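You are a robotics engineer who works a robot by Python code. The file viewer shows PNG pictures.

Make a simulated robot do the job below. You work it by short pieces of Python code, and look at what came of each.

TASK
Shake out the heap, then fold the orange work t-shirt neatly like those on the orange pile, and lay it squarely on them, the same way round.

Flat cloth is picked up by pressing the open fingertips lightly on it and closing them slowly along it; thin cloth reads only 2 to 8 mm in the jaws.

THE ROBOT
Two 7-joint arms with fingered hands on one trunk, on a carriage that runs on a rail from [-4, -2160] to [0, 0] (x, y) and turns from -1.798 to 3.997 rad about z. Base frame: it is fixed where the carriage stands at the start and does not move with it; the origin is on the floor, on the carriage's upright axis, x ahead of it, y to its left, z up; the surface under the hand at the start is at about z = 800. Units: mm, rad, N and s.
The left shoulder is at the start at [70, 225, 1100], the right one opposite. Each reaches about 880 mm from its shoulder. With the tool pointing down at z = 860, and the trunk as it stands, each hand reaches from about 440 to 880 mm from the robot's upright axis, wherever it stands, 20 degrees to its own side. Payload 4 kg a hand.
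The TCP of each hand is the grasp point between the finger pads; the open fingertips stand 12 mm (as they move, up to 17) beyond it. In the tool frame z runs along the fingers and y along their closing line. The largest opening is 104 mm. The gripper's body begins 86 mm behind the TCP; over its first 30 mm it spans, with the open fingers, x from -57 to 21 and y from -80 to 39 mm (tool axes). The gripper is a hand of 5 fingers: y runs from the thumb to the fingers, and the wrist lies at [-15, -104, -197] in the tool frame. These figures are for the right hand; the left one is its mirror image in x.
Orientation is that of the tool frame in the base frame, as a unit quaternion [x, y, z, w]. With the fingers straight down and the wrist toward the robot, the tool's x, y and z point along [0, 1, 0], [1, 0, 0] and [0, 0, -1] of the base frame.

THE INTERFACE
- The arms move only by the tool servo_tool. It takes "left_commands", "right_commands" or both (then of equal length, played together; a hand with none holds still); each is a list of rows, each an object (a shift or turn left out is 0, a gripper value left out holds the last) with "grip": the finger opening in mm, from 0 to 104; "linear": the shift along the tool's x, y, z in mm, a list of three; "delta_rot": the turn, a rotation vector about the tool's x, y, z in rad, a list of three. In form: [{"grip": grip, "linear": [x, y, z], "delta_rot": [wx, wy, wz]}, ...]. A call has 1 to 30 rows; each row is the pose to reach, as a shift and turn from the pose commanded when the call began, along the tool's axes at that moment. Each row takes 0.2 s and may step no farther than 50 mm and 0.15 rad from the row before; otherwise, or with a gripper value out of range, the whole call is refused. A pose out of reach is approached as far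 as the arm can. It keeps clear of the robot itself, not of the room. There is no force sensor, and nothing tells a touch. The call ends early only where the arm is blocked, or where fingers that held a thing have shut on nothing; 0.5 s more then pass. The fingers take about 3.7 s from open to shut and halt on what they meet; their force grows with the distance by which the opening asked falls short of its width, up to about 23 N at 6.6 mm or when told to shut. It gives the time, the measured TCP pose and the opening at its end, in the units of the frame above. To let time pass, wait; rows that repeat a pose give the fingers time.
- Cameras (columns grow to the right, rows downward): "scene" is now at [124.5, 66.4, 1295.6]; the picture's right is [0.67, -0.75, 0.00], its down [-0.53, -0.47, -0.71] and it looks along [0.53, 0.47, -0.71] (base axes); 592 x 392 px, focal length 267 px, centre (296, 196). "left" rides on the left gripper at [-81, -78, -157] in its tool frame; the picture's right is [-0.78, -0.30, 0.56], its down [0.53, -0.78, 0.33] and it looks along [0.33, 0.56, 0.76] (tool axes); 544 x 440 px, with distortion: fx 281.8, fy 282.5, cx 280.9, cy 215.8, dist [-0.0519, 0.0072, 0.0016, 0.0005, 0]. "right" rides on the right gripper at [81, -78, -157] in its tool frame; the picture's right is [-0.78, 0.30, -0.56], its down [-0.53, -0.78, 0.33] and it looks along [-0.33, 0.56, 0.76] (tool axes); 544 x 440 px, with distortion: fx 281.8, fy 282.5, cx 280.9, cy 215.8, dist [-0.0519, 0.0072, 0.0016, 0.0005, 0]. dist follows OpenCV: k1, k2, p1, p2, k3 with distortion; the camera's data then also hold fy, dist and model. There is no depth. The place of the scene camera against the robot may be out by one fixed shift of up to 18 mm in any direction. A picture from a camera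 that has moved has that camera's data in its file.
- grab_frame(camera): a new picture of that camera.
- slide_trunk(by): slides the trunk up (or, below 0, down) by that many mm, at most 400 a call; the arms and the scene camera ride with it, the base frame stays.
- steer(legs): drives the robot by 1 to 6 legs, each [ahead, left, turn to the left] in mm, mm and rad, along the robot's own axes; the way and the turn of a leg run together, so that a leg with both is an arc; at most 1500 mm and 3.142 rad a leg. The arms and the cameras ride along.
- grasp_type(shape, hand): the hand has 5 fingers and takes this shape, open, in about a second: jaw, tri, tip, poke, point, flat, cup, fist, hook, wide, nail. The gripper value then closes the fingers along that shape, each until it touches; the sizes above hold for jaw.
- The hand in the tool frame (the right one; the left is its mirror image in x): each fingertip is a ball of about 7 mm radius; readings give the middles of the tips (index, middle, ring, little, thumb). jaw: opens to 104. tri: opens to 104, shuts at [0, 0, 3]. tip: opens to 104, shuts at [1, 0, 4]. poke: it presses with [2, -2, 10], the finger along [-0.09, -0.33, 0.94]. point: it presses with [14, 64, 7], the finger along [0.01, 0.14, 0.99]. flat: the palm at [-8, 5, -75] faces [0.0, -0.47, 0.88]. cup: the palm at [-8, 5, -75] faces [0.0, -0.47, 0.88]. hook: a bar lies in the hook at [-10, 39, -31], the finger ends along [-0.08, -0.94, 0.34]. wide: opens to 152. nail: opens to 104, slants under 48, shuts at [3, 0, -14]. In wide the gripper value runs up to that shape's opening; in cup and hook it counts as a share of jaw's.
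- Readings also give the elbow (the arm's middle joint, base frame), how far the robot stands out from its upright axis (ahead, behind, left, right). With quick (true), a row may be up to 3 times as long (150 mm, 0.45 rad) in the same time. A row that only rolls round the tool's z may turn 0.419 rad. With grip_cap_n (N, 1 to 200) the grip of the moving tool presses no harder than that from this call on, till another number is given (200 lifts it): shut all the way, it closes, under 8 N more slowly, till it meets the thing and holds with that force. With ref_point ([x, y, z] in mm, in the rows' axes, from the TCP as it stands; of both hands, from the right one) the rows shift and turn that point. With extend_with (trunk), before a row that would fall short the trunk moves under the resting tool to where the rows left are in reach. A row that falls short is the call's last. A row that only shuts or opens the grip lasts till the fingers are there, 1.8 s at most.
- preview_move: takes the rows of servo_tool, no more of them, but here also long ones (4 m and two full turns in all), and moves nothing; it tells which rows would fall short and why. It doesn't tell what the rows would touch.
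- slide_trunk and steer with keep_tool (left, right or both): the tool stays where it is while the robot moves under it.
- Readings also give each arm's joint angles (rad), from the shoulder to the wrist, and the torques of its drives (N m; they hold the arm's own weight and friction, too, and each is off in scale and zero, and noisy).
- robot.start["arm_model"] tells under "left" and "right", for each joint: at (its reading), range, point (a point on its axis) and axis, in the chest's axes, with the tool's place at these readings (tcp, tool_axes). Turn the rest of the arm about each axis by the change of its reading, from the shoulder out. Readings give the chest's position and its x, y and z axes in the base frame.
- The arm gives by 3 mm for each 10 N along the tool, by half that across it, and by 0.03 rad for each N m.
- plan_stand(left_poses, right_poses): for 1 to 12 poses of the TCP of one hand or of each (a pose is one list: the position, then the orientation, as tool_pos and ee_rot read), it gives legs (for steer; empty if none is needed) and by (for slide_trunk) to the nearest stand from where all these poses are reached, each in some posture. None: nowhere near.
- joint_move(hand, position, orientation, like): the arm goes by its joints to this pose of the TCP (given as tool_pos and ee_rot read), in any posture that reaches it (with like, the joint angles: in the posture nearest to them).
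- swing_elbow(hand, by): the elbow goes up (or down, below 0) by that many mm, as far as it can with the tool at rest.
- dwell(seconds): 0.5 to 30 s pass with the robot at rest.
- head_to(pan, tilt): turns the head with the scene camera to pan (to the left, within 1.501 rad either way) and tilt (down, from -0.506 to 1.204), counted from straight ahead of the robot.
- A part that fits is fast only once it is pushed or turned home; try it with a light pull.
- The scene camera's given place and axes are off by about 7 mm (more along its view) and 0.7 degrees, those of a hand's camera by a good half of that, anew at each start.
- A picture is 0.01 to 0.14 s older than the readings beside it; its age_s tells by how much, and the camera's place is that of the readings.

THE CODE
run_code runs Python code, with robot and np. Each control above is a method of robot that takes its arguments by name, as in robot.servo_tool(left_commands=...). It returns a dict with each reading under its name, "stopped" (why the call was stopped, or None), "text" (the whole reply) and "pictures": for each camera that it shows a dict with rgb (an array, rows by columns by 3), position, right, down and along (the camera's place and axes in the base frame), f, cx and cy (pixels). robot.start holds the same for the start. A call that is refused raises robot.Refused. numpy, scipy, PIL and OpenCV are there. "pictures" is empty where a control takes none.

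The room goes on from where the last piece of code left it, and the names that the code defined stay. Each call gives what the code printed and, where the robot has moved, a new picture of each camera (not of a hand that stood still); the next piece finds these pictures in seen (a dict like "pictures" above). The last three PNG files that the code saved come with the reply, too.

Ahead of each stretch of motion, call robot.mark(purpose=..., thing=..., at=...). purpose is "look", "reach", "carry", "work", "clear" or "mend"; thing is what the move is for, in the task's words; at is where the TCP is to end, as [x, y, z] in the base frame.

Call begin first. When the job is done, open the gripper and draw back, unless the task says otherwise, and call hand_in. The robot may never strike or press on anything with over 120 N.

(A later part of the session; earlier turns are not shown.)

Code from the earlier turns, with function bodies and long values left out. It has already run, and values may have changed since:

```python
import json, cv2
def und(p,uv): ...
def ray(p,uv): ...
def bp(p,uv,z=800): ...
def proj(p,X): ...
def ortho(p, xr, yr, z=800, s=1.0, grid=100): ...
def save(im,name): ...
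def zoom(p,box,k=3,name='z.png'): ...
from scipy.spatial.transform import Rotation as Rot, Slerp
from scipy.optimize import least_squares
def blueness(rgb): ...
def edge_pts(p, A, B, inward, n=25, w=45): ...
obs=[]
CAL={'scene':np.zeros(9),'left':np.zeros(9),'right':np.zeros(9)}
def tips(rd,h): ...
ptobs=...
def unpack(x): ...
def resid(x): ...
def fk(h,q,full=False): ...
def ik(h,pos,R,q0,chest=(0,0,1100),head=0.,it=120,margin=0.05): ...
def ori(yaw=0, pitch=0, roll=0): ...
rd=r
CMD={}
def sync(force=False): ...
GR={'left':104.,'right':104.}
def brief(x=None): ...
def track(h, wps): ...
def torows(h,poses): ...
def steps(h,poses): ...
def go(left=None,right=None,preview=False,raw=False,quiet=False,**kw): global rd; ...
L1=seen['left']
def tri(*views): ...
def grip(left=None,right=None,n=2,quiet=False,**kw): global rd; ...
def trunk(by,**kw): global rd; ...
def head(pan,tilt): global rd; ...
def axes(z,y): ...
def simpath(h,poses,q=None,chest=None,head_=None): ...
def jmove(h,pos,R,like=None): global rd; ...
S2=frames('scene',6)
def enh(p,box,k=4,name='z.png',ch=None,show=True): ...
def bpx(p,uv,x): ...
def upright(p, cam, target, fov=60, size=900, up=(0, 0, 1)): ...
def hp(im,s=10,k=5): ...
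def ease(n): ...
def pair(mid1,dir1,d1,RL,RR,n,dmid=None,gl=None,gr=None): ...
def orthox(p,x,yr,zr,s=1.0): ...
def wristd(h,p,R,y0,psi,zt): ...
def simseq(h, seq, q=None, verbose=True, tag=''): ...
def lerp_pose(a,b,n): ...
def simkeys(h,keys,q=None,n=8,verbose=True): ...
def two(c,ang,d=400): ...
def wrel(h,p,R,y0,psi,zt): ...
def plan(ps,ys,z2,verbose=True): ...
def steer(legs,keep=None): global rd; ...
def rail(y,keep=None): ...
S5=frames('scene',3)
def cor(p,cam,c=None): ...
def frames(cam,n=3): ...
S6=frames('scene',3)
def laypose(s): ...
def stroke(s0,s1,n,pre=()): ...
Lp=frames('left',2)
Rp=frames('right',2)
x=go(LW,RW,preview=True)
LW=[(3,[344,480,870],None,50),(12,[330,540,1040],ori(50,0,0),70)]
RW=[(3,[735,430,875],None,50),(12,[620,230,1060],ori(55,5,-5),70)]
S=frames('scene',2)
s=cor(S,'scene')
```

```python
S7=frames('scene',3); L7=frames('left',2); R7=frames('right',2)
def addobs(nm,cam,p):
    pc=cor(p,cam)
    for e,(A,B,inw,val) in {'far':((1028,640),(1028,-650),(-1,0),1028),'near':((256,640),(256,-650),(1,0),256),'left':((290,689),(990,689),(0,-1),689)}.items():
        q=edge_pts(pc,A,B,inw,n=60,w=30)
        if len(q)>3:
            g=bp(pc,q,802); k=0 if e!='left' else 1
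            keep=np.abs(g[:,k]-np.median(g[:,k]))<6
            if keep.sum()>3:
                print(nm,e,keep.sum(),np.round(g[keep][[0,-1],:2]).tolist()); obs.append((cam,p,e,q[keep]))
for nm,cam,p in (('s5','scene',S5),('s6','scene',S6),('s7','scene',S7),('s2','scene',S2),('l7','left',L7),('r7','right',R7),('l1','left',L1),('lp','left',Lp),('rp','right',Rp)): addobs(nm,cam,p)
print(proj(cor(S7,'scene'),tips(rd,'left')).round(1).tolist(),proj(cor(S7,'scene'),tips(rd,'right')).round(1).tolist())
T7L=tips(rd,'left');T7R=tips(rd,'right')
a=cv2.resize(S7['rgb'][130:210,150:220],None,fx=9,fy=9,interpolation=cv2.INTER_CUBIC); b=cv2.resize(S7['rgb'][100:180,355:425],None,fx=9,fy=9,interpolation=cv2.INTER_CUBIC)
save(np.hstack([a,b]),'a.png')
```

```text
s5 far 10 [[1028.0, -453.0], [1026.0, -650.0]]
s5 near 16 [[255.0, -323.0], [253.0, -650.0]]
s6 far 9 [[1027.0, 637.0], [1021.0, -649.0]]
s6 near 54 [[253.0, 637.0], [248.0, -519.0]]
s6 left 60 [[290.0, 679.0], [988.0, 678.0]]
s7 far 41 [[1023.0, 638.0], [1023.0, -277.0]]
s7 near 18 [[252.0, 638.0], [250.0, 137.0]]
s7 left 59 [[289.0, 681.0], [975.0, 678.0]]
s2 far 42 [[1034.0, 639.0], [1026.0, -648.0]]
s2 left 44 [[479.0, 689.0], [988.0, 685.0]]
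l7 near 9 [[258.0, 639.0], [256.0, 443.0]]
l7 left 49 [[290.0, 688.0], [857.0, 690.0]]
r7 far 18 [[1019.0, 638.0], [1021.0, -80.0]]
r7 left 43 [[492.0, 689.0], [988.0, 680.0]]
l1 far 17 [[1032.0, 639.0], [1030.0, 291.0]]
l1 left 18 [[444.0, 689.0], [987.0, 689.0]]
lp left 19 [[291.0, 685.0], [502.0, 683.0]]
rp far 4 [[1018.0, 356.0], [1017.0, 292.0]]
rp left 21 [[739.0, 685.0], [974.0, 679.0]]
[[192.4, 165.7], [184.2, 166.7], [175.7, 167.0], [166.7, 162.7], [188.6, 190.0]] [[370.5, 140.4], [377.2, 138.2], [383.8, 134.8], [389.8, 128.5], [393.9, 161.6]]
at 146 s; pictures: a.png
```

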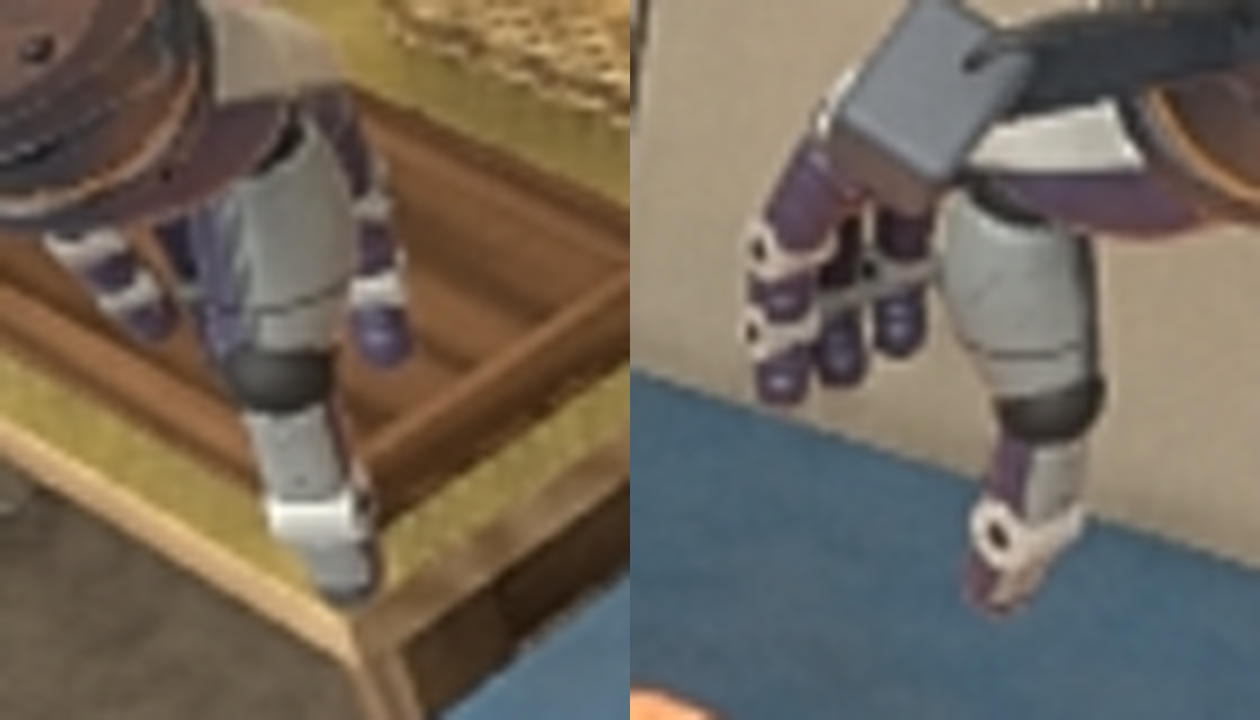

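```python
ptobs+=[('scene',S7,T7L[[0,3,4]],np.array([[192.0,167.1],[166.4,164.8],[187.8,192.6]])),('scene',S7,T7R[[0,1,2,4]],np.array([[371.4,141.7],[378.1,139.5],[384.5,136.4],[395.4,163.9]]))]
def cor(p,cam,c=None):
    c=CAL[cam] if c is None else c
    M=np.stack([p['right'],p['down'],p['along']],1).astype(float)
    U,_,Vt=np.linalg.svd(M); M=U@Vt
    M2=M@Rot.from_rotvec(c[3:6]).as_matrix()
    q=dict(p); q['position']=np.array(p['position'])+M@c[:3]+Rot.from_euler('z',p.get('heading',0)).apply(c[6:9])
    if len(c)>9: q['position']=q['position']+c[9:12]
    q['right'],q['down'],q['along']=M2[:,0],M2[:,1],M2[:,2]
    return q
def unpack(x):
    return {'scene':x[:12],'left':np.r_[x[12:18],0,0,0],'right':np.r_[x[18:24],0,0,0]},x[24:]
def resid(x):
    C,t=unpack(x); xn,xf,yl,yaw,z=t[:5]; r=[]
    for cam,p,e,q in obs:
        g=bp(cor(p,cam,C[cam]),q,z)
        u=g[:,0]*np.cos(yaw)+g[:,1]*np.sin(yaw); v=-g[:,0]*np.sin(yaw)+g[:,1]*np.cos(yaw)
        d={'far':u-xf,'near':u-xn,'left':v-yl}[e]
        r.append(d/(1.5*np.sqrt(len(q)/3)))
    for cam,p,X,uv in ptobs:
        r.append((proj(cor(p,cam,C[cam]),X)-uv).ravel()/1.2)
    r.append(x[:12]/np.array([7,7,10,.012,.012,.012,10,10,10,10,10,10]))
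    r.append(x[12:24]/np.array([3,3,4,.006,.006,.006]*2))
    r.append([(z-800)/5,yaw/0.01])
    return np.concatenate(r)
x0=np.r_[np.zeros(24),258,1030,690,0,800]
sol=least_squares(resid,x0,loss='soft_l1',x_scale=np.r_[[5,5,5,.01,.01,.01,5,5,5,5,5,5],[5,5,5,.01,.01,.01]*2,5,5,5,.01,5])
C,t=unpack(sol.x); print(C,t,sol.cost); CAL.update(C)
for cam,p,X,uv in ptobs: print((proj(cor(p,cam),X)-uv).round(1).tolist())
for cam,p,e,q in obs:
    g=bp(cor(p,cam),q,t[4]); k=0 if e!='left' else 1; print(cam,e,g[[0,-1],k].round(),end='; ')
```

```text
{'scene': array([-7.6157,  1.9129, -6.6778,  0.002 , -0.0182,  0.0043, -0.1757, -0.1358, -0.6793, -1.6548,  7.1537, -0.6793]), 'left': array([-0.2492, -1.9739, -1.801 , -0.0034,  0.0033, -0.0041,  0.    ,  0.    ,  0.    ]), 'right': array([ 0.7054,  1.5325,  0.4939,  0.003 ,  0.0098, -0.0003,  0.    ,  0.    ,  0.    ])} [ 255.9776 1031.9398  690.3058   -0.0016  799.5192] 32.260868436486206
[[-0.6, -0.5], [-0.4, 0.3], [-0.3, -0.3], [-0.1, -0.5]]
[[-0.4, -0.3], [0.2, 0.1], [0.4, 0.1], [-0.1, 0.6]]
[[-0.3, 0.4], [-0.6, -0.3], [-0.1, -0.4]]
[[-0.3, 0.4], [-0.2, 0.4], [-0.0, 0.1], [-0.7, -0.3]]
scene far [1032. 1034.]; scene near [258. 255.]; scene left [687. 690.]; scene far [1035. 1030.]; scene near [257. 256.]; left far [1033. 1029.]; left left [690. 689.]; right far [1033. 1035.]; scene far [1031. 1029.]; scene near [256. 254.]; scene far [1035. 1030.]; scene near [258. 254.]; scene left [687. 687.]; scene far [1032. 1033.]; scene near [258. 256.]; scene left [688. 685.]; scene far [1035. 1029.]; scene left [689. 685.]; left near [258. 257.]; left left [689. 691.]; right far [1033. 1031.]; right left [690. 684.]; left far [1036. 1034.]; left left [690. 690.]; left left [690. 688.]; right far [1032. 1031.]; right left [690. 687.];
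at 146 s; pictures: none, as the robot has not moved
```

```python
robot.mark(purpose="reach", thing="hem corners of the t-shirt", at=[604,-190,1040])
steer([[0,0,np.radians(-70)]])
head(0.3,0.95)
S=frames('scene',3); s=cor(S,'scene')
save(ortho(s,(200,1000),(-400,650),z=803,s=1.2,grid=50),'b.png')
```

```text
t 149.9 stopped None base [-1.6, -6.3, -0.31] chest [0.4, -3.3, 1188.0] head [-0.3, 0.75]
left [626.0, -119.6, 1039.2] z [-0. -0. -1.] y [ 0.94 -0.33 -0.  ] open 69.2 q [1.826, 0.518, -1.772, 1.655, 1.183, -1.21, 1.225] elb [465.0, 241.0, 1261.0] err [0. 0. 0.] 0.0
right [439.3, -499.9, 1059.4] z [ 0.06 -0.11 -0.99] y [ 0.97 -0.25  0.09] open 67.4 q [1.445, 1.22, -1.237, 1.96, 1.093, -1.255, 0.674] elb [29.0, -578.0, 1178.0] err [0. 0. 0.] 0.0
at 151 s; pictures: scene, right, left, b.png
```

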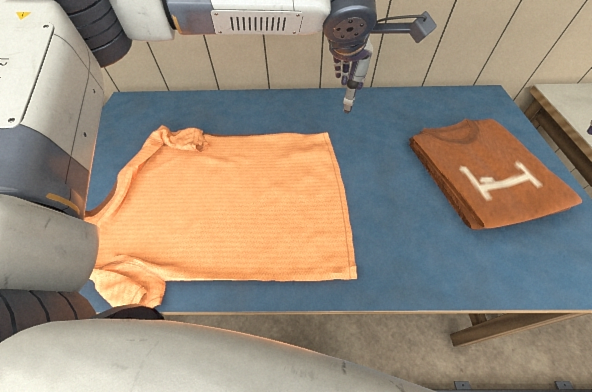

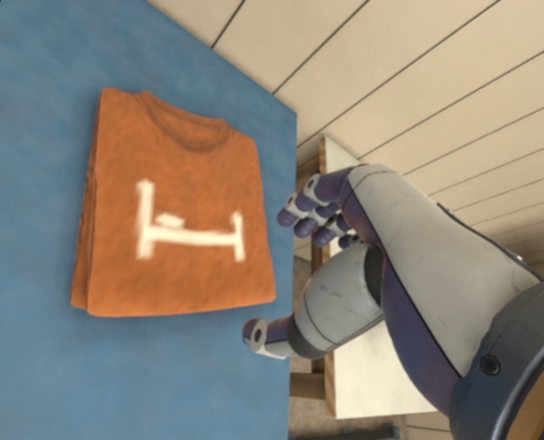

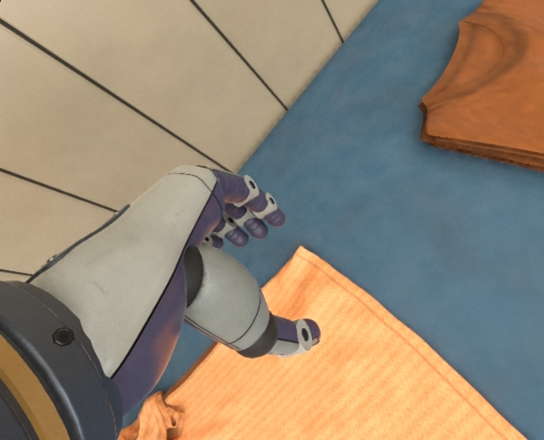

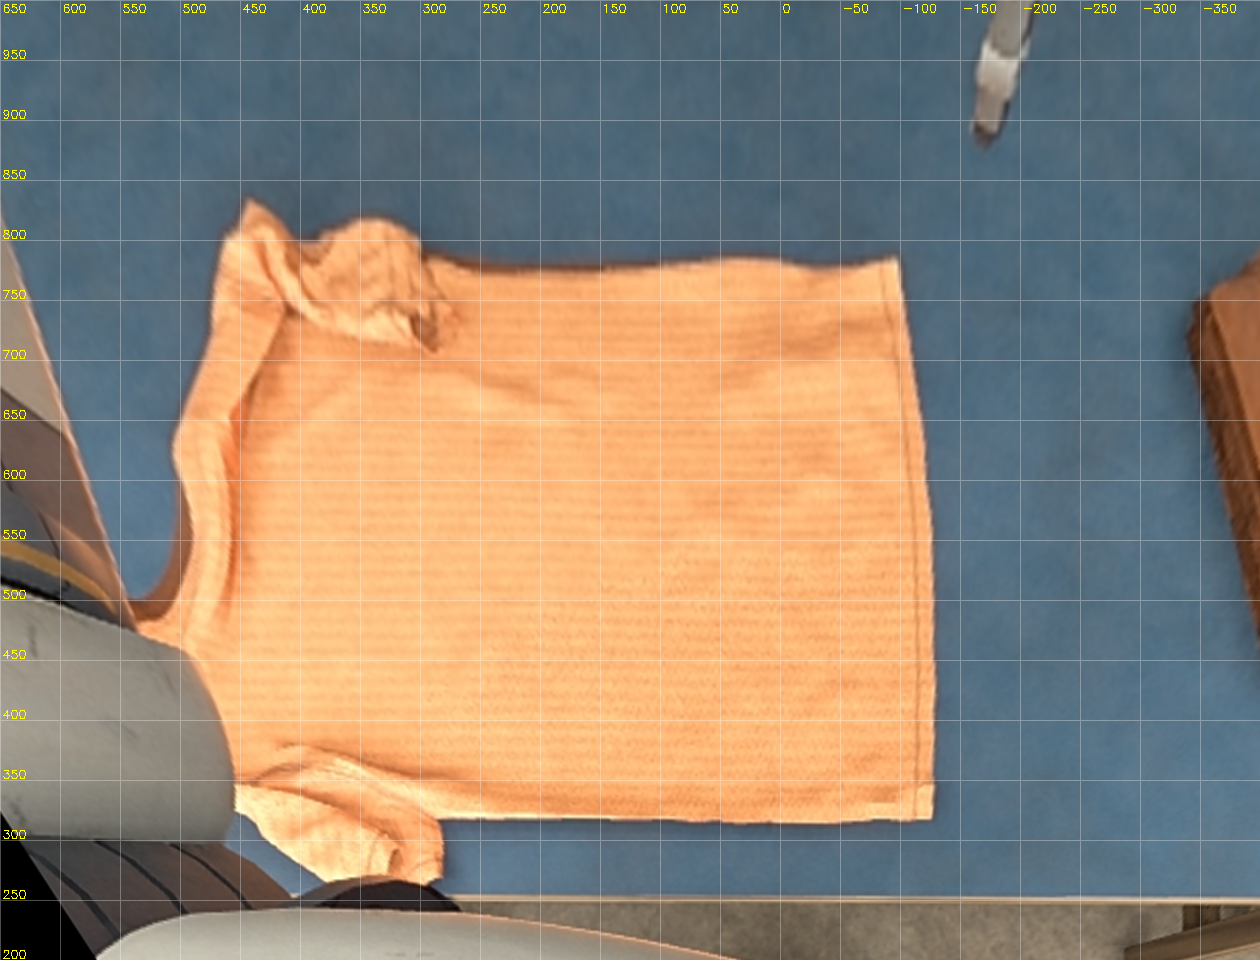

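```python
S8=S; R8=frames('right',3); L8=frames('left',3); s8=cor(S8,'scene'); r8=cor(R8,'right'); l8=cor(L8,'left')
for nm,a,b in (('NL',(484,227),(88,314)),('NR',(582,202),(275,299)),('FL',(414,135),(103,88)),('FR',(492,119),(254,139)),('neckL',(423,129),(146,91)),('neckR',(469,119),(223,120))):
    print(nm,tri((s8,a),(r8,b)))
print('neckL',tri((r8,(146,91)),(l8,(419,104))),'neckR',tri((r8,(223,120)),(l8,(459,23))))
print('far hem corner',tri((s8,(328,133)),(l8,(300,245))),bp(l8,(300,245),803),bp(s8,(328,133),803),bp(s8,(357,279),803))
save(np.hstack([ortho(r8,(370,850),(-720,-290),z=845,s=1.7,grid=50),ortho(s8,(370,850),(-720,-290),z=845,s=1.7,grid=50)]),'a.png')
RLh=ori(-35,0,0); RRh=ori(40,0,0)
pl=np.array([772,-84,811.]); pr=np.array([331,-113,811.])
LW=[(8,pl+[0,0,45],RLh,56),(11,pl,None,56),(17,pl+[0,-150,5])]; RW=[(11,pr+[0,0,60],RRh,56),(14,pr,None,56),(20,pr+[0,-120,5])]
simpath('left',track('left',LW)); simpath('right',track('right',RW))
x=go(LW,RW,preview=True)
```

```text
NL (array([ 422.3, -428.1,  827.5]), [2.6, 2.6])
NR (array([ 489.9, -689.7,  826.4]), [0.1, 0.1])
FL (array([ 717.6, -341. ,  839.2]), [3.6, 3.6])
FR (array([ 801.6, -606.5,  828.7]), [0.3, 0.3])
neckL (array([ 777.9, -392.8,  813.9]), [0.2, 0.2])
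neckR (array([ 793.2, -528.9,  836.1]), [0.3, 0.3])
neckL (array([ 787.4, -391.4,  801.2]), [3.2, 3.2]) neckR (array([ 825.7, -539.7,  805.9]), [1.3, 1.3])
far hem corner (array([771.3, -97. , 811.8]), [2.1, 2.1]) [[778.6413 -93.4726 803.    ]] [[779.1481 -99.8019 803.    ]] [[ 316.5244 -126.8274  803.    ]]
left worst 26.6 q [ 1.28 -0.28 -1.7   0.08  1.74 -0.65 -0.15] elbow [ 423.   28. 1100.]
right worst 0.8 q [ 1.09  1.03 -1.68  2.24  0.79 -0.73  0.42] elbow [  74. -559. 1097.]
left max step [36.566  0.044]
right max step [51.223  0.113]
left hand would fall short: row 16, 17, 18, 19, 20 (row 16: the arm is stretched; short by 26.0 mm and 0.0 rad; the last pose is in reach with the trunk moved by -150.0 mm; with extend_with the robot looks for a place from which the rows are in reach)
left fingertips at the last pose, as now bent (base frame): [[803.0, -263.0, 812.0], [813.0, -249.0, 812.0], [823.0, -235.0, 816.0], [833.0, -224.0, 829.0], [738.0, -210.0, 813.0]]
right fingertips at the last pose, as now bent (base frame): [[359.0, -202.0, 812.0], [370.0, -215.0, 812.0], [381.0, -228.0, 816.0], [391.0, -238.0, 829.0], [299.0, -260.0, 813.0]]
at 151 s; pictures: scene, a.png
```

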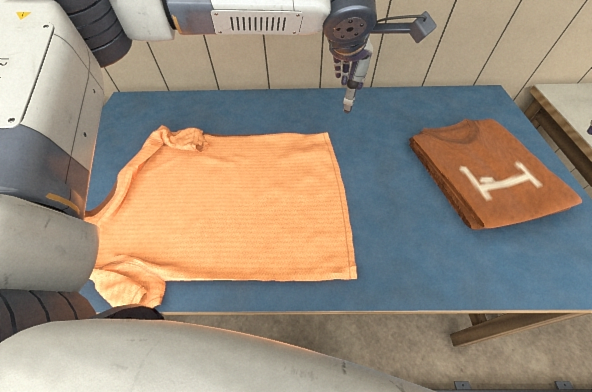

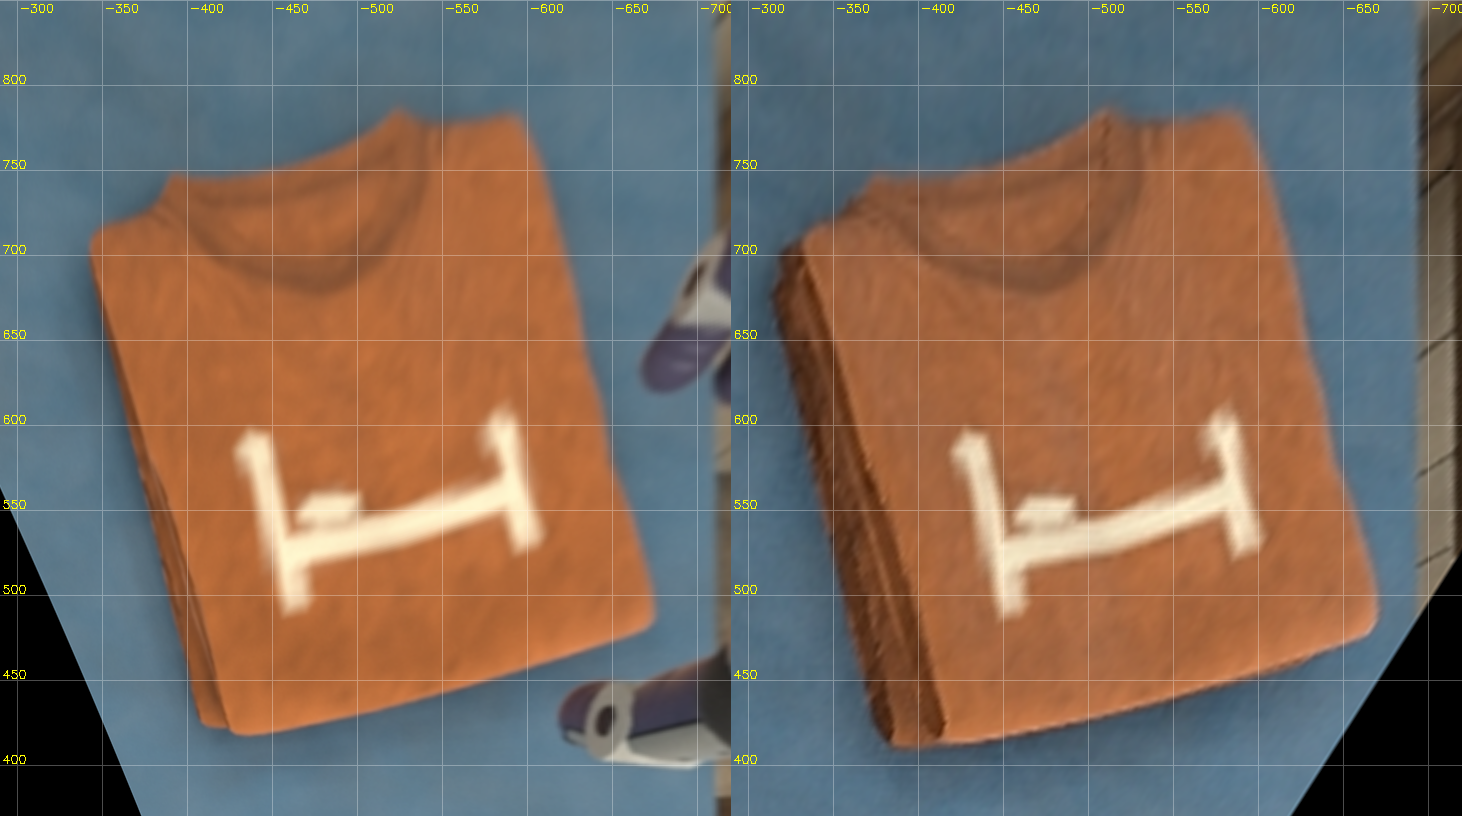

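```python
pl=np.array([768,-84,812.]); pr=np.array([330,-114,812.])
LW=[(10,pl+[0,0,50],RLh,56),(15,pl,None,56)]; RW=[(11,pr+[0,0,55],RRh,56),(15,pr,None,56)]
for W in (LW,RW): 
    W[0]=(W[0][0]+1,)+W[0][1:]; W[1]=(W[1][0]+1,)+W[1][1:]
robot.mark(purpose="reach", thing="hem corners of the t-shirt", at=pl.tolist())
go(LW,RW)
print(rd['left_fingertips'],rd['right_fingertips']); print(tips(rd,'left').round(1),tips(rd,'right').round(1))
```

```text
t 155.0 stopped None base [-1.6, -6.3, -0.31] chest [-0.2, -3.7, 1188.1] head [0.302, 0.949]
left [767.8, -84.6, 813.1] z [-0.  0. -1.] y [ 0.82 -0.57 -0.  ] open 56.1 q [1.358, 0.377, -1.768, 0.862, 1.379, -0.611, 0.342] elb [469.0, 193.0, 1116.0] err [-0.2 -0.6  1.1] 0.004
right [329.8, -114.4, 812.6] z [ 0.  0. -1.] y [0.77 0.64 0.  ] open 56.1 q [0.974, 0.67, -1.628, 2.253, 0.527, -1.019, 0.719] elb [156.0, -496.0, 1030.0] err [-0.2 -0.4  0.6] 0.005
[[-5.8, 34.2, 4.4], [10.5, 35.1, 3.5], [27.6, 35.7, 0.0], [42.7, 37.8, -12.5], [-0.6, -35.9, 2.9]] [[6.3, 35.6, 4.0], [-10.5, 35.3, 4.5], [-27.4, 35.8, 0.2], [-43.0, 38.3, -13.2], [-0.1, -36.0, 2.7]]
[[ 792.5 -108.9  808.6]
 [ 802.6  -96.1  809.5]
 [ 812.9  -82.4  813.1]
 [ 823.3  -71.3  825.7]
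 [ 738.   -64.5  810.3]] [[ 353.1  -86.7  808.8]
 [ 363.6  -99.8  808.3]
 [ 374.8 -112.4  812.6]
 [ 386.7 -122.8  826. ]
 [ 302.3 -137.6  809.7]]
at 155 s; pictures: scene, right, left
```

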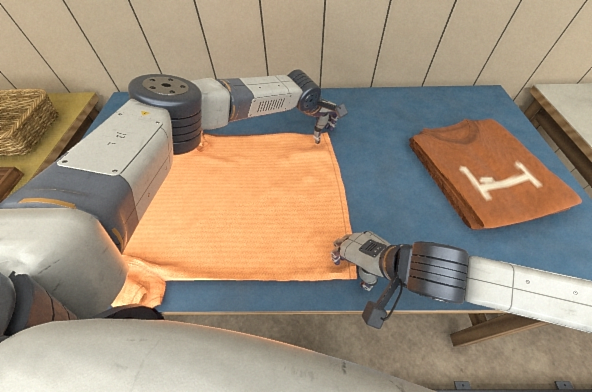

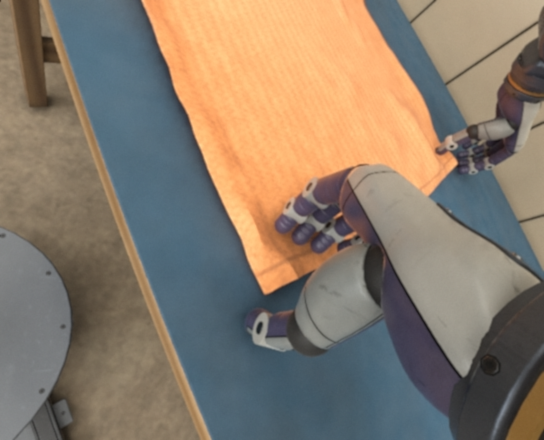

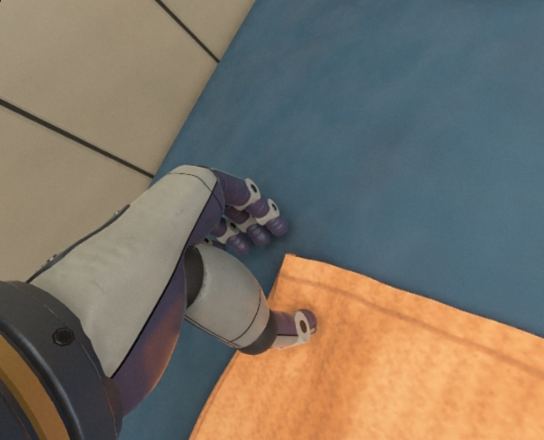

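```python
def pinch(hands,dz=-3,n=8,g1=0):
    W={}
    for h in hands:
        p,R=CMD[h]; g=GR[h]
        W[h]=[(p+[0,0,dz],R,g)]+[(p+[0,0,dz],R,g+(g1-g)*(i+1)/n) for i in range(n)]+[(p+[0,0,dz],R,g1)]*2
    go(raw=True,**W)
    for h in hands: print(h,rd[h+'_fingertips'])
pinch(('left','right'))
```

```text
t 158.7 stopped None base [-1.6, -6.3, -0.31] chest [-0.8, -3.6, 1188.0] head [0.302, 0.949]
left [767.6, -84.1, 811.8] z [ 0.  0. -1.] y [ 0.82 -0.57  0.  ] open 5.1 q [1.354, 0.377, -1.768, 0.859, 1.377, -0.606, 0.342] elb [469.0, 193.0, 1115.0] err [-0.4 -0.1  2.8] 0.004
right [330.0, -114.2, 811.7] z [ 0.01  0.   -1.  ] y [0.77 0.64 0.01] open 11.5 q [0.97, 0.67, -1.627, 2.251, 0.522, -1.016, 0.719] elb [155.0, -496.0, 1029.0] err [ 0.  -0.2  2.7] 0.01
left [[-8.3, 9.2, 4.0], [11.1, 7.3, 2.0], [27.5, 4.4, 0.5], [42.0, 6.7, -11.9], [0.1, -0.4, -1.4]]
right [[7.4, 13.9, 2.4], [-10.2, 11.9, 2.5], [-27.0, 10.7, 0.1], [-44.2, 11.6, -13.3], [3.0, -0.6, -0.8]]
at 159 s; pictures: scene, right, left
```

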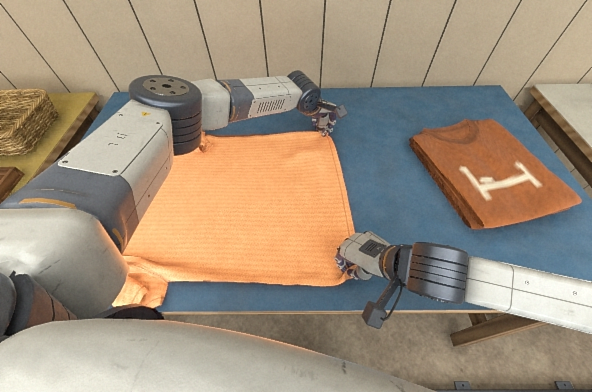

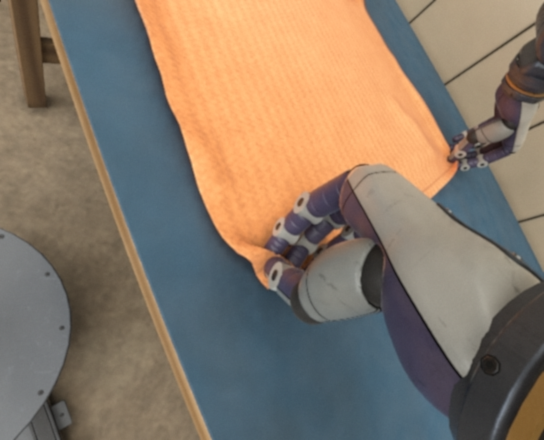

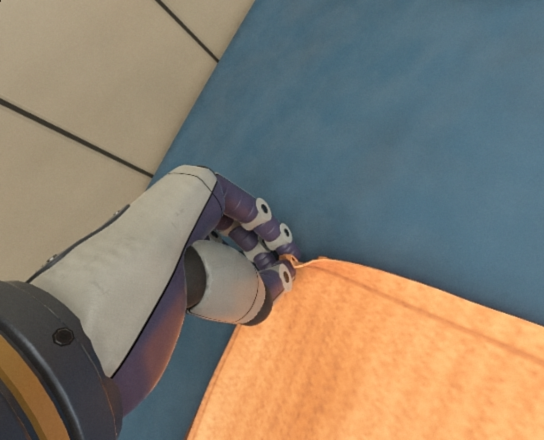

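```python
LW=[(2,[768,-88,822],None),(12,[768,-235,826],ori(-35,24,0))]; RW=[(2,[331,-116,822],None),(12,[331,-237,824],None)]
x=go(LW,RW,preview=True)
if 'every row is in reach' in x['text']:
    robot.mark(purpose="work", thing="draw the t-shirt smooth by its hem", at=[768,-235,826])
    go(LW,RW)
    S=frames('scene',3); s=cor(S,'scene')
    save(ortho(s,(200,1000),(-400,650),z=803,s=1.2,grid=50),'b.png')
```

```text
left max step [18.595  0.054]
right max step [15.409  0.   ]
every row is in reach
left fingertips at the last pose, as now bent (base frame): [[772.0, -247.0, 826.0], [780.0, -230.0, 827.0], [788.0, -215.0, 828.0], [793.0, -202.0, 840.0], [767.0, -235.0, 826.0]]
right fingertips at the last pose, as now bent (base frame): [[336.0, -224.0, 821.0], [347.0, -237.0, 821.0], [356.0, -252.0, 824.0], [368.0, -263.0, 837.0], [328.0, -236.0, 825.0]]
t 161.8 stopped None base [-1.6, -6.3, -0.31] chest [0.2, -3.7, 1187.9] head [0.302, 0.949]
left [767.0, -235.1, 825.5] z [ 0.33 -0.23 -0.91] y [ 0.75 -0.53  0.41] open 0.0 q [1.215, 0.143, -1.627, 0.771, 0.389, -0.382, 1.154] elb [447.0, 118.0, 1069.0] err [-1.  -0.1 -0.5] 0.003
right [330.8, -237.8, 824.1] z [ 0.  0. -1.] y [0.77 0.64 0.  ] open 9.0 q [1.1, 1.045, -1.658, 2.251, 0.827, -0.73, 0.391] elb [68.0, -561.0, 1101.0] err [-0.2 -0.8  0.1] 0.004
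at 162 s; pictures: scene, right, left, b.png
```

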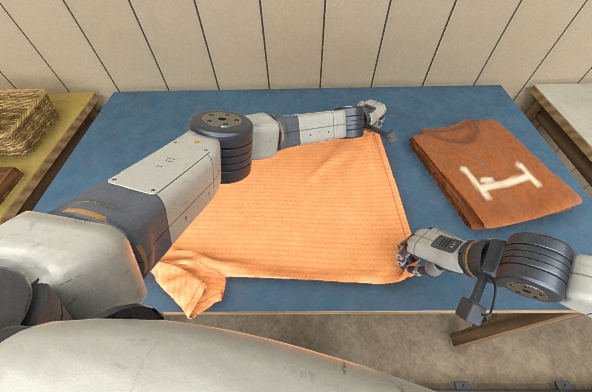

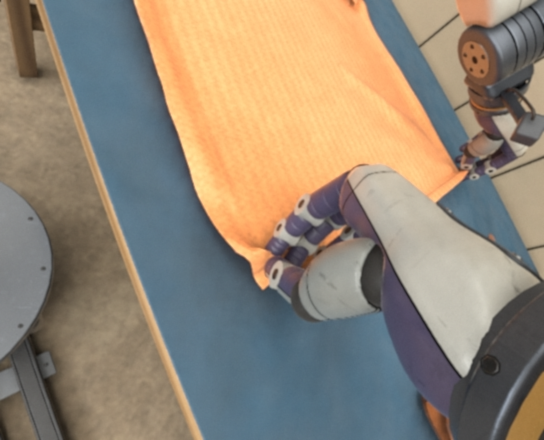

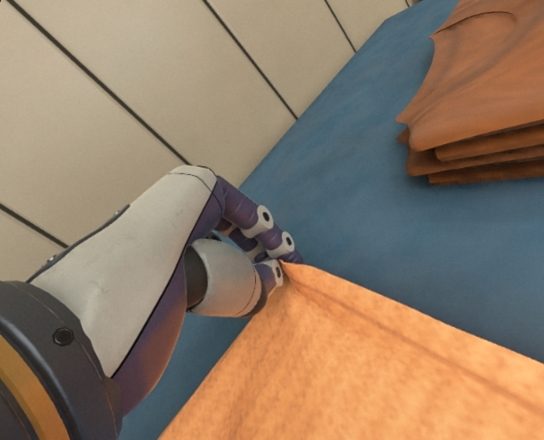

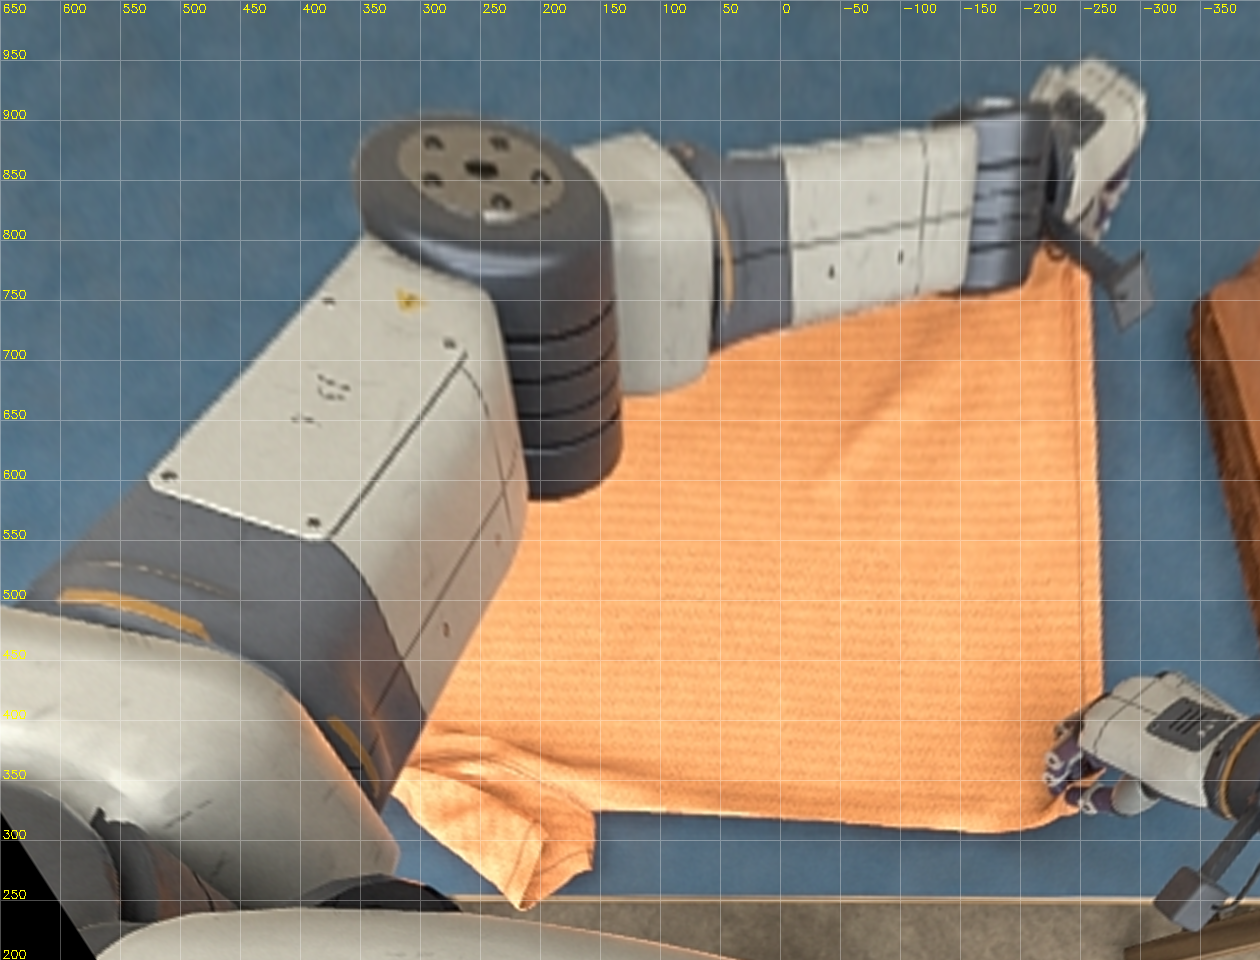

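```python
robot.mark(purpose="clear", thing="let go of the far hem corner", at=[620,330,1020])
go([(2,[770,-236,822],ori(-35,14,0))],quiet=True)
grip(left=36,n=1,quiet=True)
LW=[(3,[770,-232,880],None,45),(20,[620,330,1030],ori(-20,0,0),60)]
robot.mark(purpose="reach", thing="far sleeve", at=[620,330,1030])
go(LW)
S=frames('scene',3); s=cor(S,'scene')
save(ortho(s,(200,1000),(-400,650),z=803,s=1.2,grid=50),'b.png')
```

```text
t 168.6 stopped None base [-1.6, -6.3, -0.31] chest [0.3, -3.8, 1186.1] head [0.302, 0.949]
left [620.0, 330.0, 1029.8] z [ 0.01 -0.   -1.  ] y [ 0.94 -0.34  0.01] open 58.9 q [1.932, 1.644, -1.789, 1.822, 1.48, -1.072, 0.164] elb [238.1, 514.0, 1180.0] err [ 0.   0.  -0.2] 0.006
right [330.9, -237.6, 823.9] z [ 0.  0. -1.] y [0.77 0.64 0.  ] open 9.0 q [1.103, 1.045, -1.658, 2.255, 0.831, -0.733, 0.393] elb [68.0, -561.0, 1100.0] err [-0.1 -0.6 -0.1] 0.004
at 169 s; pictures: scene, left, b.png
```

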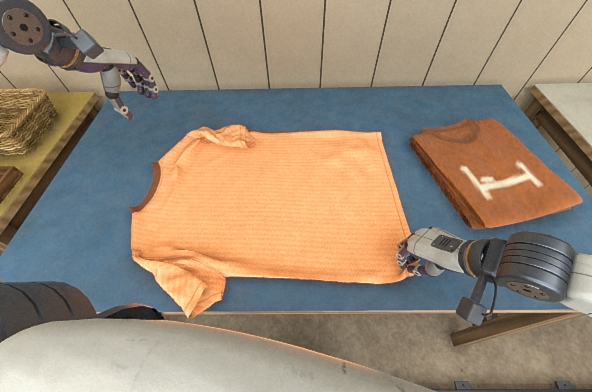

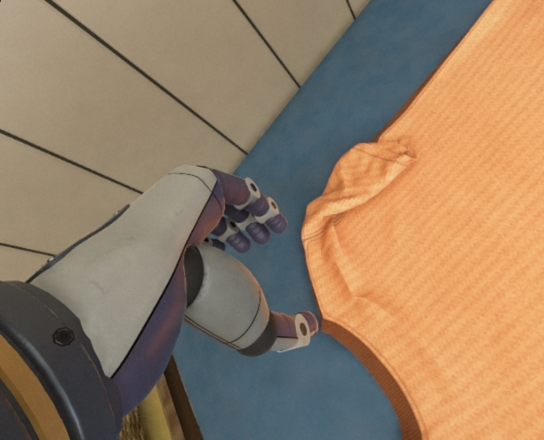

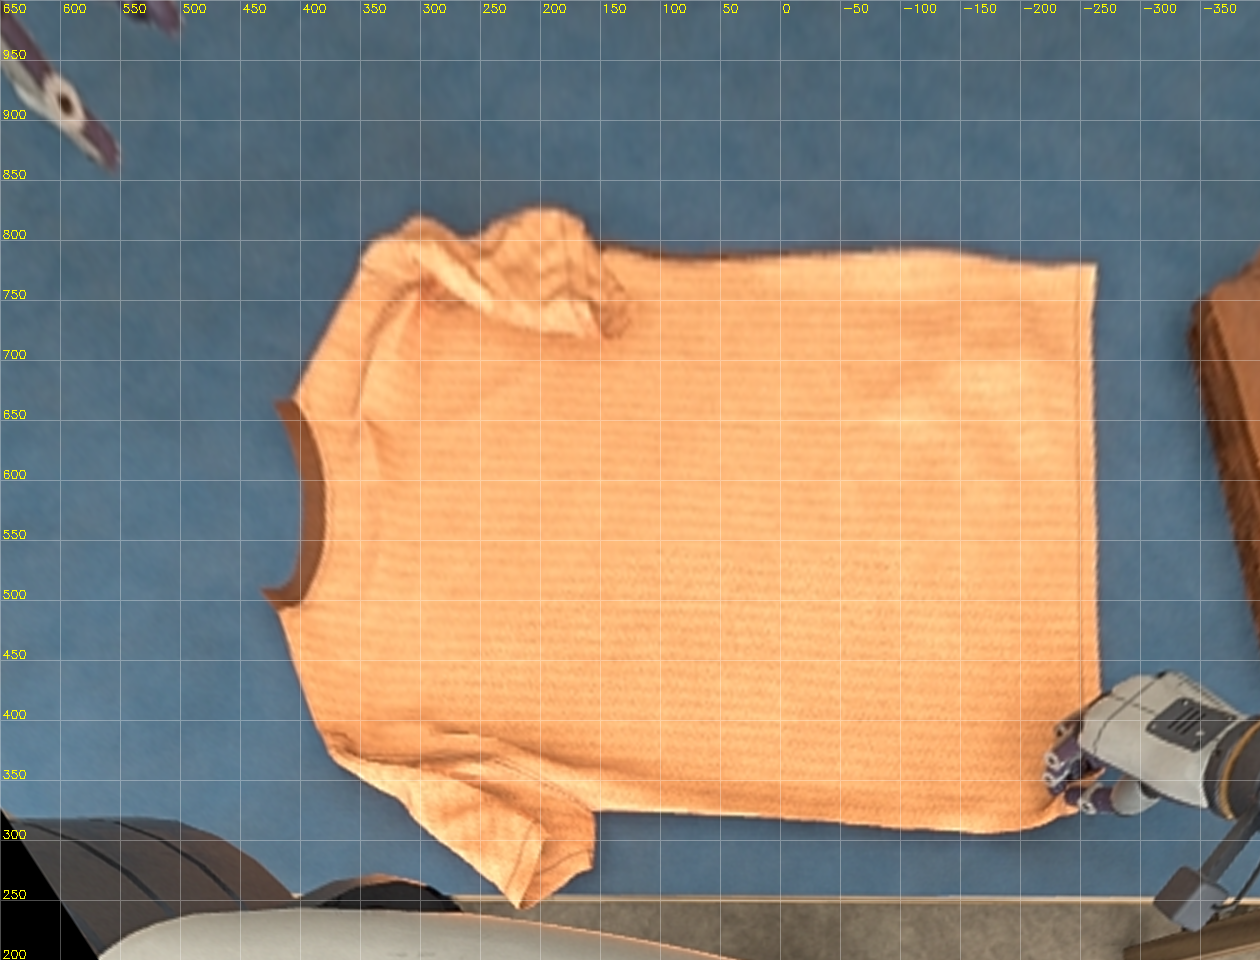

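```python
S9=S; L9=frames('left',4); s9=cor(S9,'scene'); l9=cor(L9,'left')
a=ortho(l9,(660,860),(90,380),z=818,s=4,grid=50); save(a,'a.png')
b=ortho(s9,(660,860),(90,380),z=818,s=4,grid=50); save(b,'b.png')
c=ortho(s9,(210,430),(120,410),z=812,s=4,grid=50); save(c,'c.png')
```

```text
at 169 s; pictures: a.png, b.png, c.png
```

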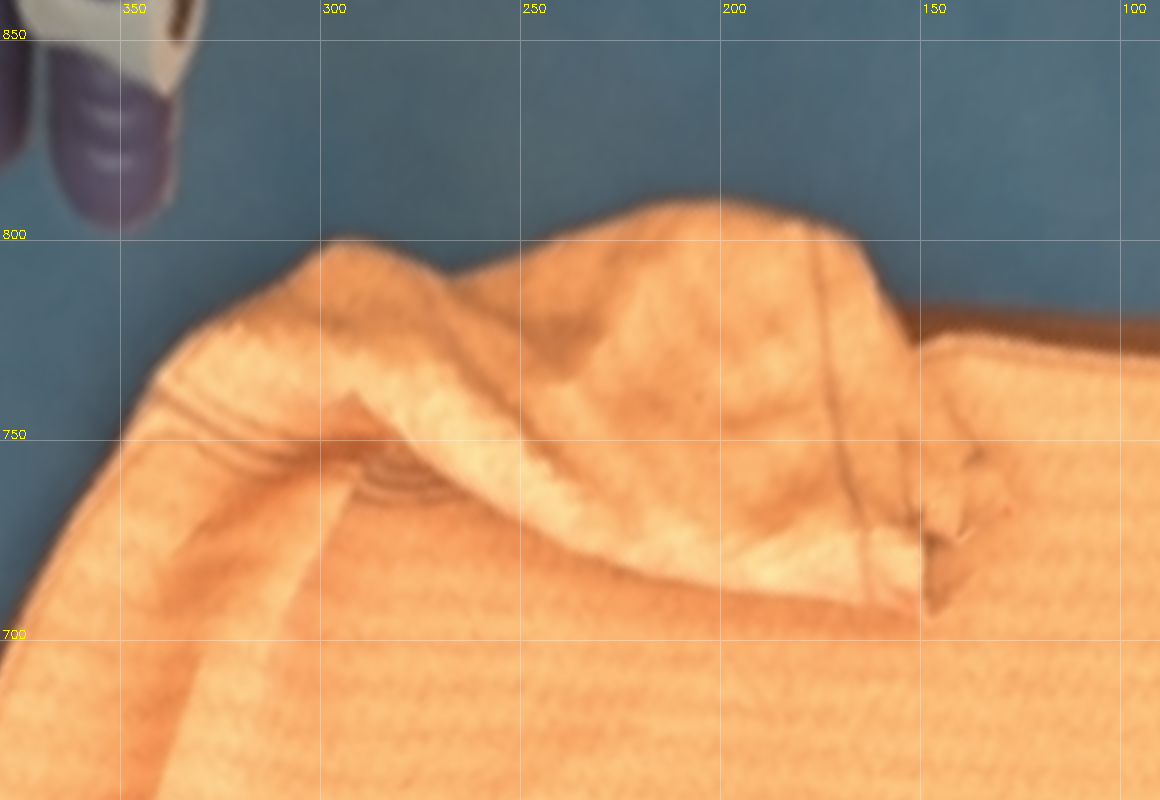

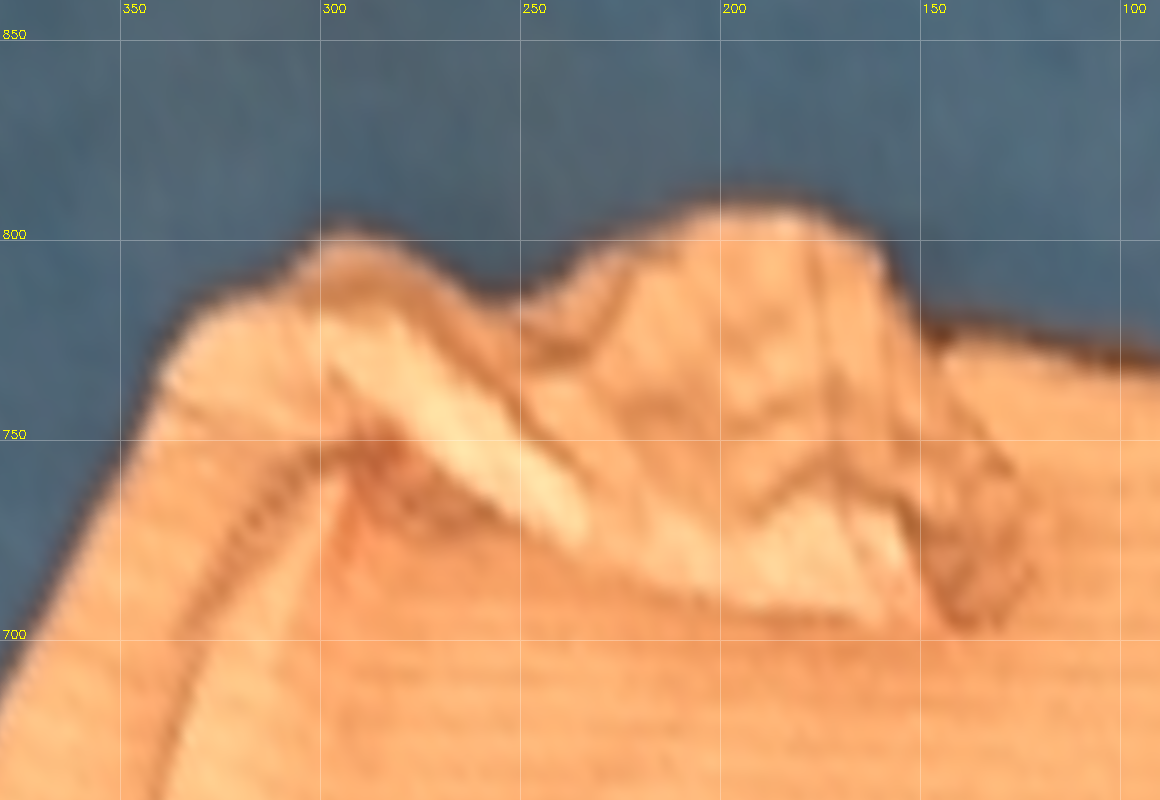

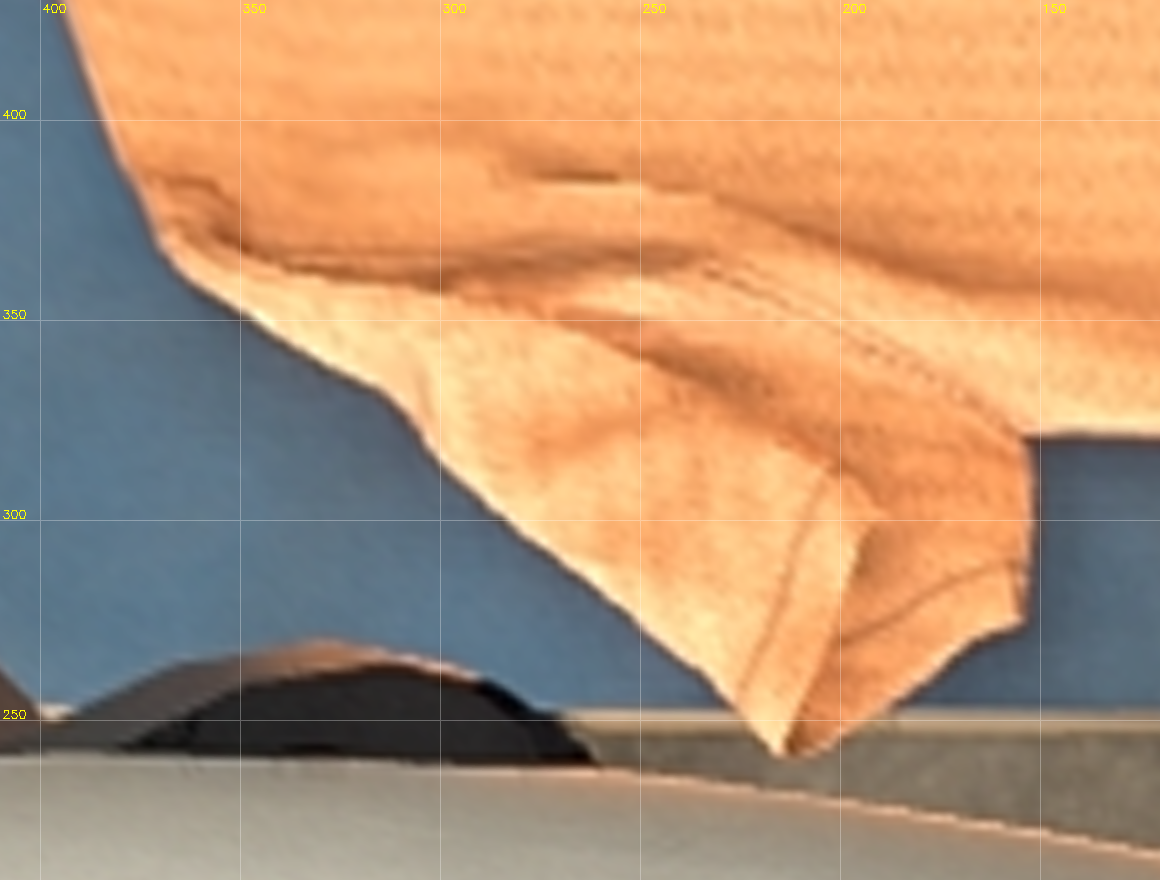

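```python
for yaw in (-30,-45,-60,-80):
    for pit in (0,-12):
        W=[(12,[330,225,900],ori(yaw,pit,0),50),(16,[305,203,820],None,50),(30,[450,240,1020]),(42,[680,250,825])]
        tr=track('left',W); b=(rd['chest position'][1],np.degrees(rd['robot x, y, heading'][2]),rd['chest position'][2])
        q,w,mm=simseq('left',[(p,R,b) for p,R,g in tr[:16]],tag=f'{yaw} {pit}')
```

```text
-30 0 left worst 89.0 margins [1.04 0.36 0.03 0.03 1.39 0.93 1.7 ] q [ 1.43  1.89 -2.54  2.48 -0.2  -0.51  1.3 ] elb [ 142.  530. 1183.]
-30 -12 left worst 79.4 margins [1.04 0.58 0.03 0.03 1.39 0.85 2.13] q [ 1.67  1.78 -2.54  2.48  0.5  -0.76  0.87] elb [ 183.  526. 1164.]
-45 0 left worst 60.0 margins [1.04 0.32 0.03 0.03 1.38 0.94 2.65] q [ 1.61  2.04 -2.54  2.48  0.54 -0.42  0.35] elb [  92.  526. 1165.]
-45 -12 left worst 62.1 margins [1.04 0.56 0.07 0.03 1.38 0.87 2.55] q [ 1.68  1.83 -2.5   2.48  0.71 -0.71  0.45] elb [ 168.  527. 1162.]
-60 0 left worst 32.2 margins [1.04 0.34 0.03 0.03 1.29 0.94 2.42] q [ 1.77  2.14 -2.54  2.48  1.08 -0.58 -0.36] elb [  66.  519. 1136.]
-60 -12 left worst 44.9 margins [1.04 0.56 0.12 0.03 1.33 0.88 2.74] q [ 1.68  1.83 -2.45  2.48  0.9  -0.71  0.07] elb [ 168.  527. 1163.]
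-80 0 left worst 0.3 margins [1.04 0.43 0.09 0.03 1.09 0.94 2.14] q [ 1.78  2.04 -2.48  2.44  1.42 -0.69 -0.82] elb [ 100.  525. 1141.]
-80 -12 left worst 23.4 margins [1.04 0.6  0.17 0.03 1.21 0.86 2.4 ] q [ 1.67  1.79 -2.39  2.48  1.12 -0.75 -0.36] elb [ 180.  526. 1166.]
at 169 s; pictures: none, as the robot has not moved
```

```python
robot.mark(purpose="reach", thing="near sleeve of the t-shirt", at=[310,215,885])
trunk(130,keep_tool='both')
RLs=ori(-45,0,0)
W=[(12,[315,225,890],RLs,50)]
simpath('left',track('left',W+[(16,[303,200,820])]))
x=go(W,preview=True)
if 'every row is in reach' in x['text']:
    go(W)
    S=frames('scene',3); s=cor(S,'scene'); Lp=frames('left',3); l=cor(Lp,'left')
    save(np.hstack([ortho(s,(210,400),(120,300),z=815,s=4,grid=50),ortho(l,(210,400),(120,300),z=815,s=4,grid=50)]),'b.png')
```

```text
t 171.2 stopped None base [-1.6, -6.3, -0.31] chest [0.2, -3.7, 1318.6] head [0.302, 0.949]
left [620.1, 329.1, 1029.3] z [ 0.  0. -1.] y [ 0.94 -0.34  0.  ] open 58.9 q [1.805, 1.613, -2.073, 1.792, 1.349, -0.672, 0.239] elb [246.0, 511.0, 1310.0] err [0. 0. 0.] 0.0
right [331.1, -237.2, 823.4] z [ 0.  0. -1.] y [0.77 0.64 0.  ] open 9.0 q [0.848, 0.908, -1.702, 1.946, 0.56, -0.515, 0.429] elb [77.0, -534.0, 1168.0] err [0. 0. 0.] 0.0
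left worst 0.6 q [ 1.08  1.34 -2.51  2.21 -0.76 -0.71  1.88] elbow [ 303.  481. 1263.]
left max step [37.801  0.047]
every row is in reach
left fingertips at the last pose, as now bent (base frame): [[337.0, 195.0, 888.0], [349.0, 207.0, 888.0], [361.0, 219.0, 892.0], [372.0, 227.0, 904.0], [288.0, 251.0, 889.0]]
t 174.1 stopped None base [-1.6, -6.3, -0.31] chest [0.4, -3.8, 1317.9] head [0.302, 0.949]
left [314.6, 224.6, 892.2] z [ 0. -0. -1.] y [ 0.71 -0.7   0.  ] open 50.6 q [1.407, 1.798, -2.564, 2.381, -0.279, -0.393, 1.216] elb [175.0, 527.0, 1312.0] err [-0.4 -0.4  2.2] 0.004
right [331.3, -237.4, 824.1] z [ 0.  0. -1.] y [0.77 0.64 0.  ] open 9.0 q [0.85, 0.909, -1.702, 1.95, 0.562, -0.517, 0.429] elb [77.0, -535.0, 1168.0] err [ 0.2 -0.2  0.7] 0.0
at 174 s; pictures: scene, left, b.png
```

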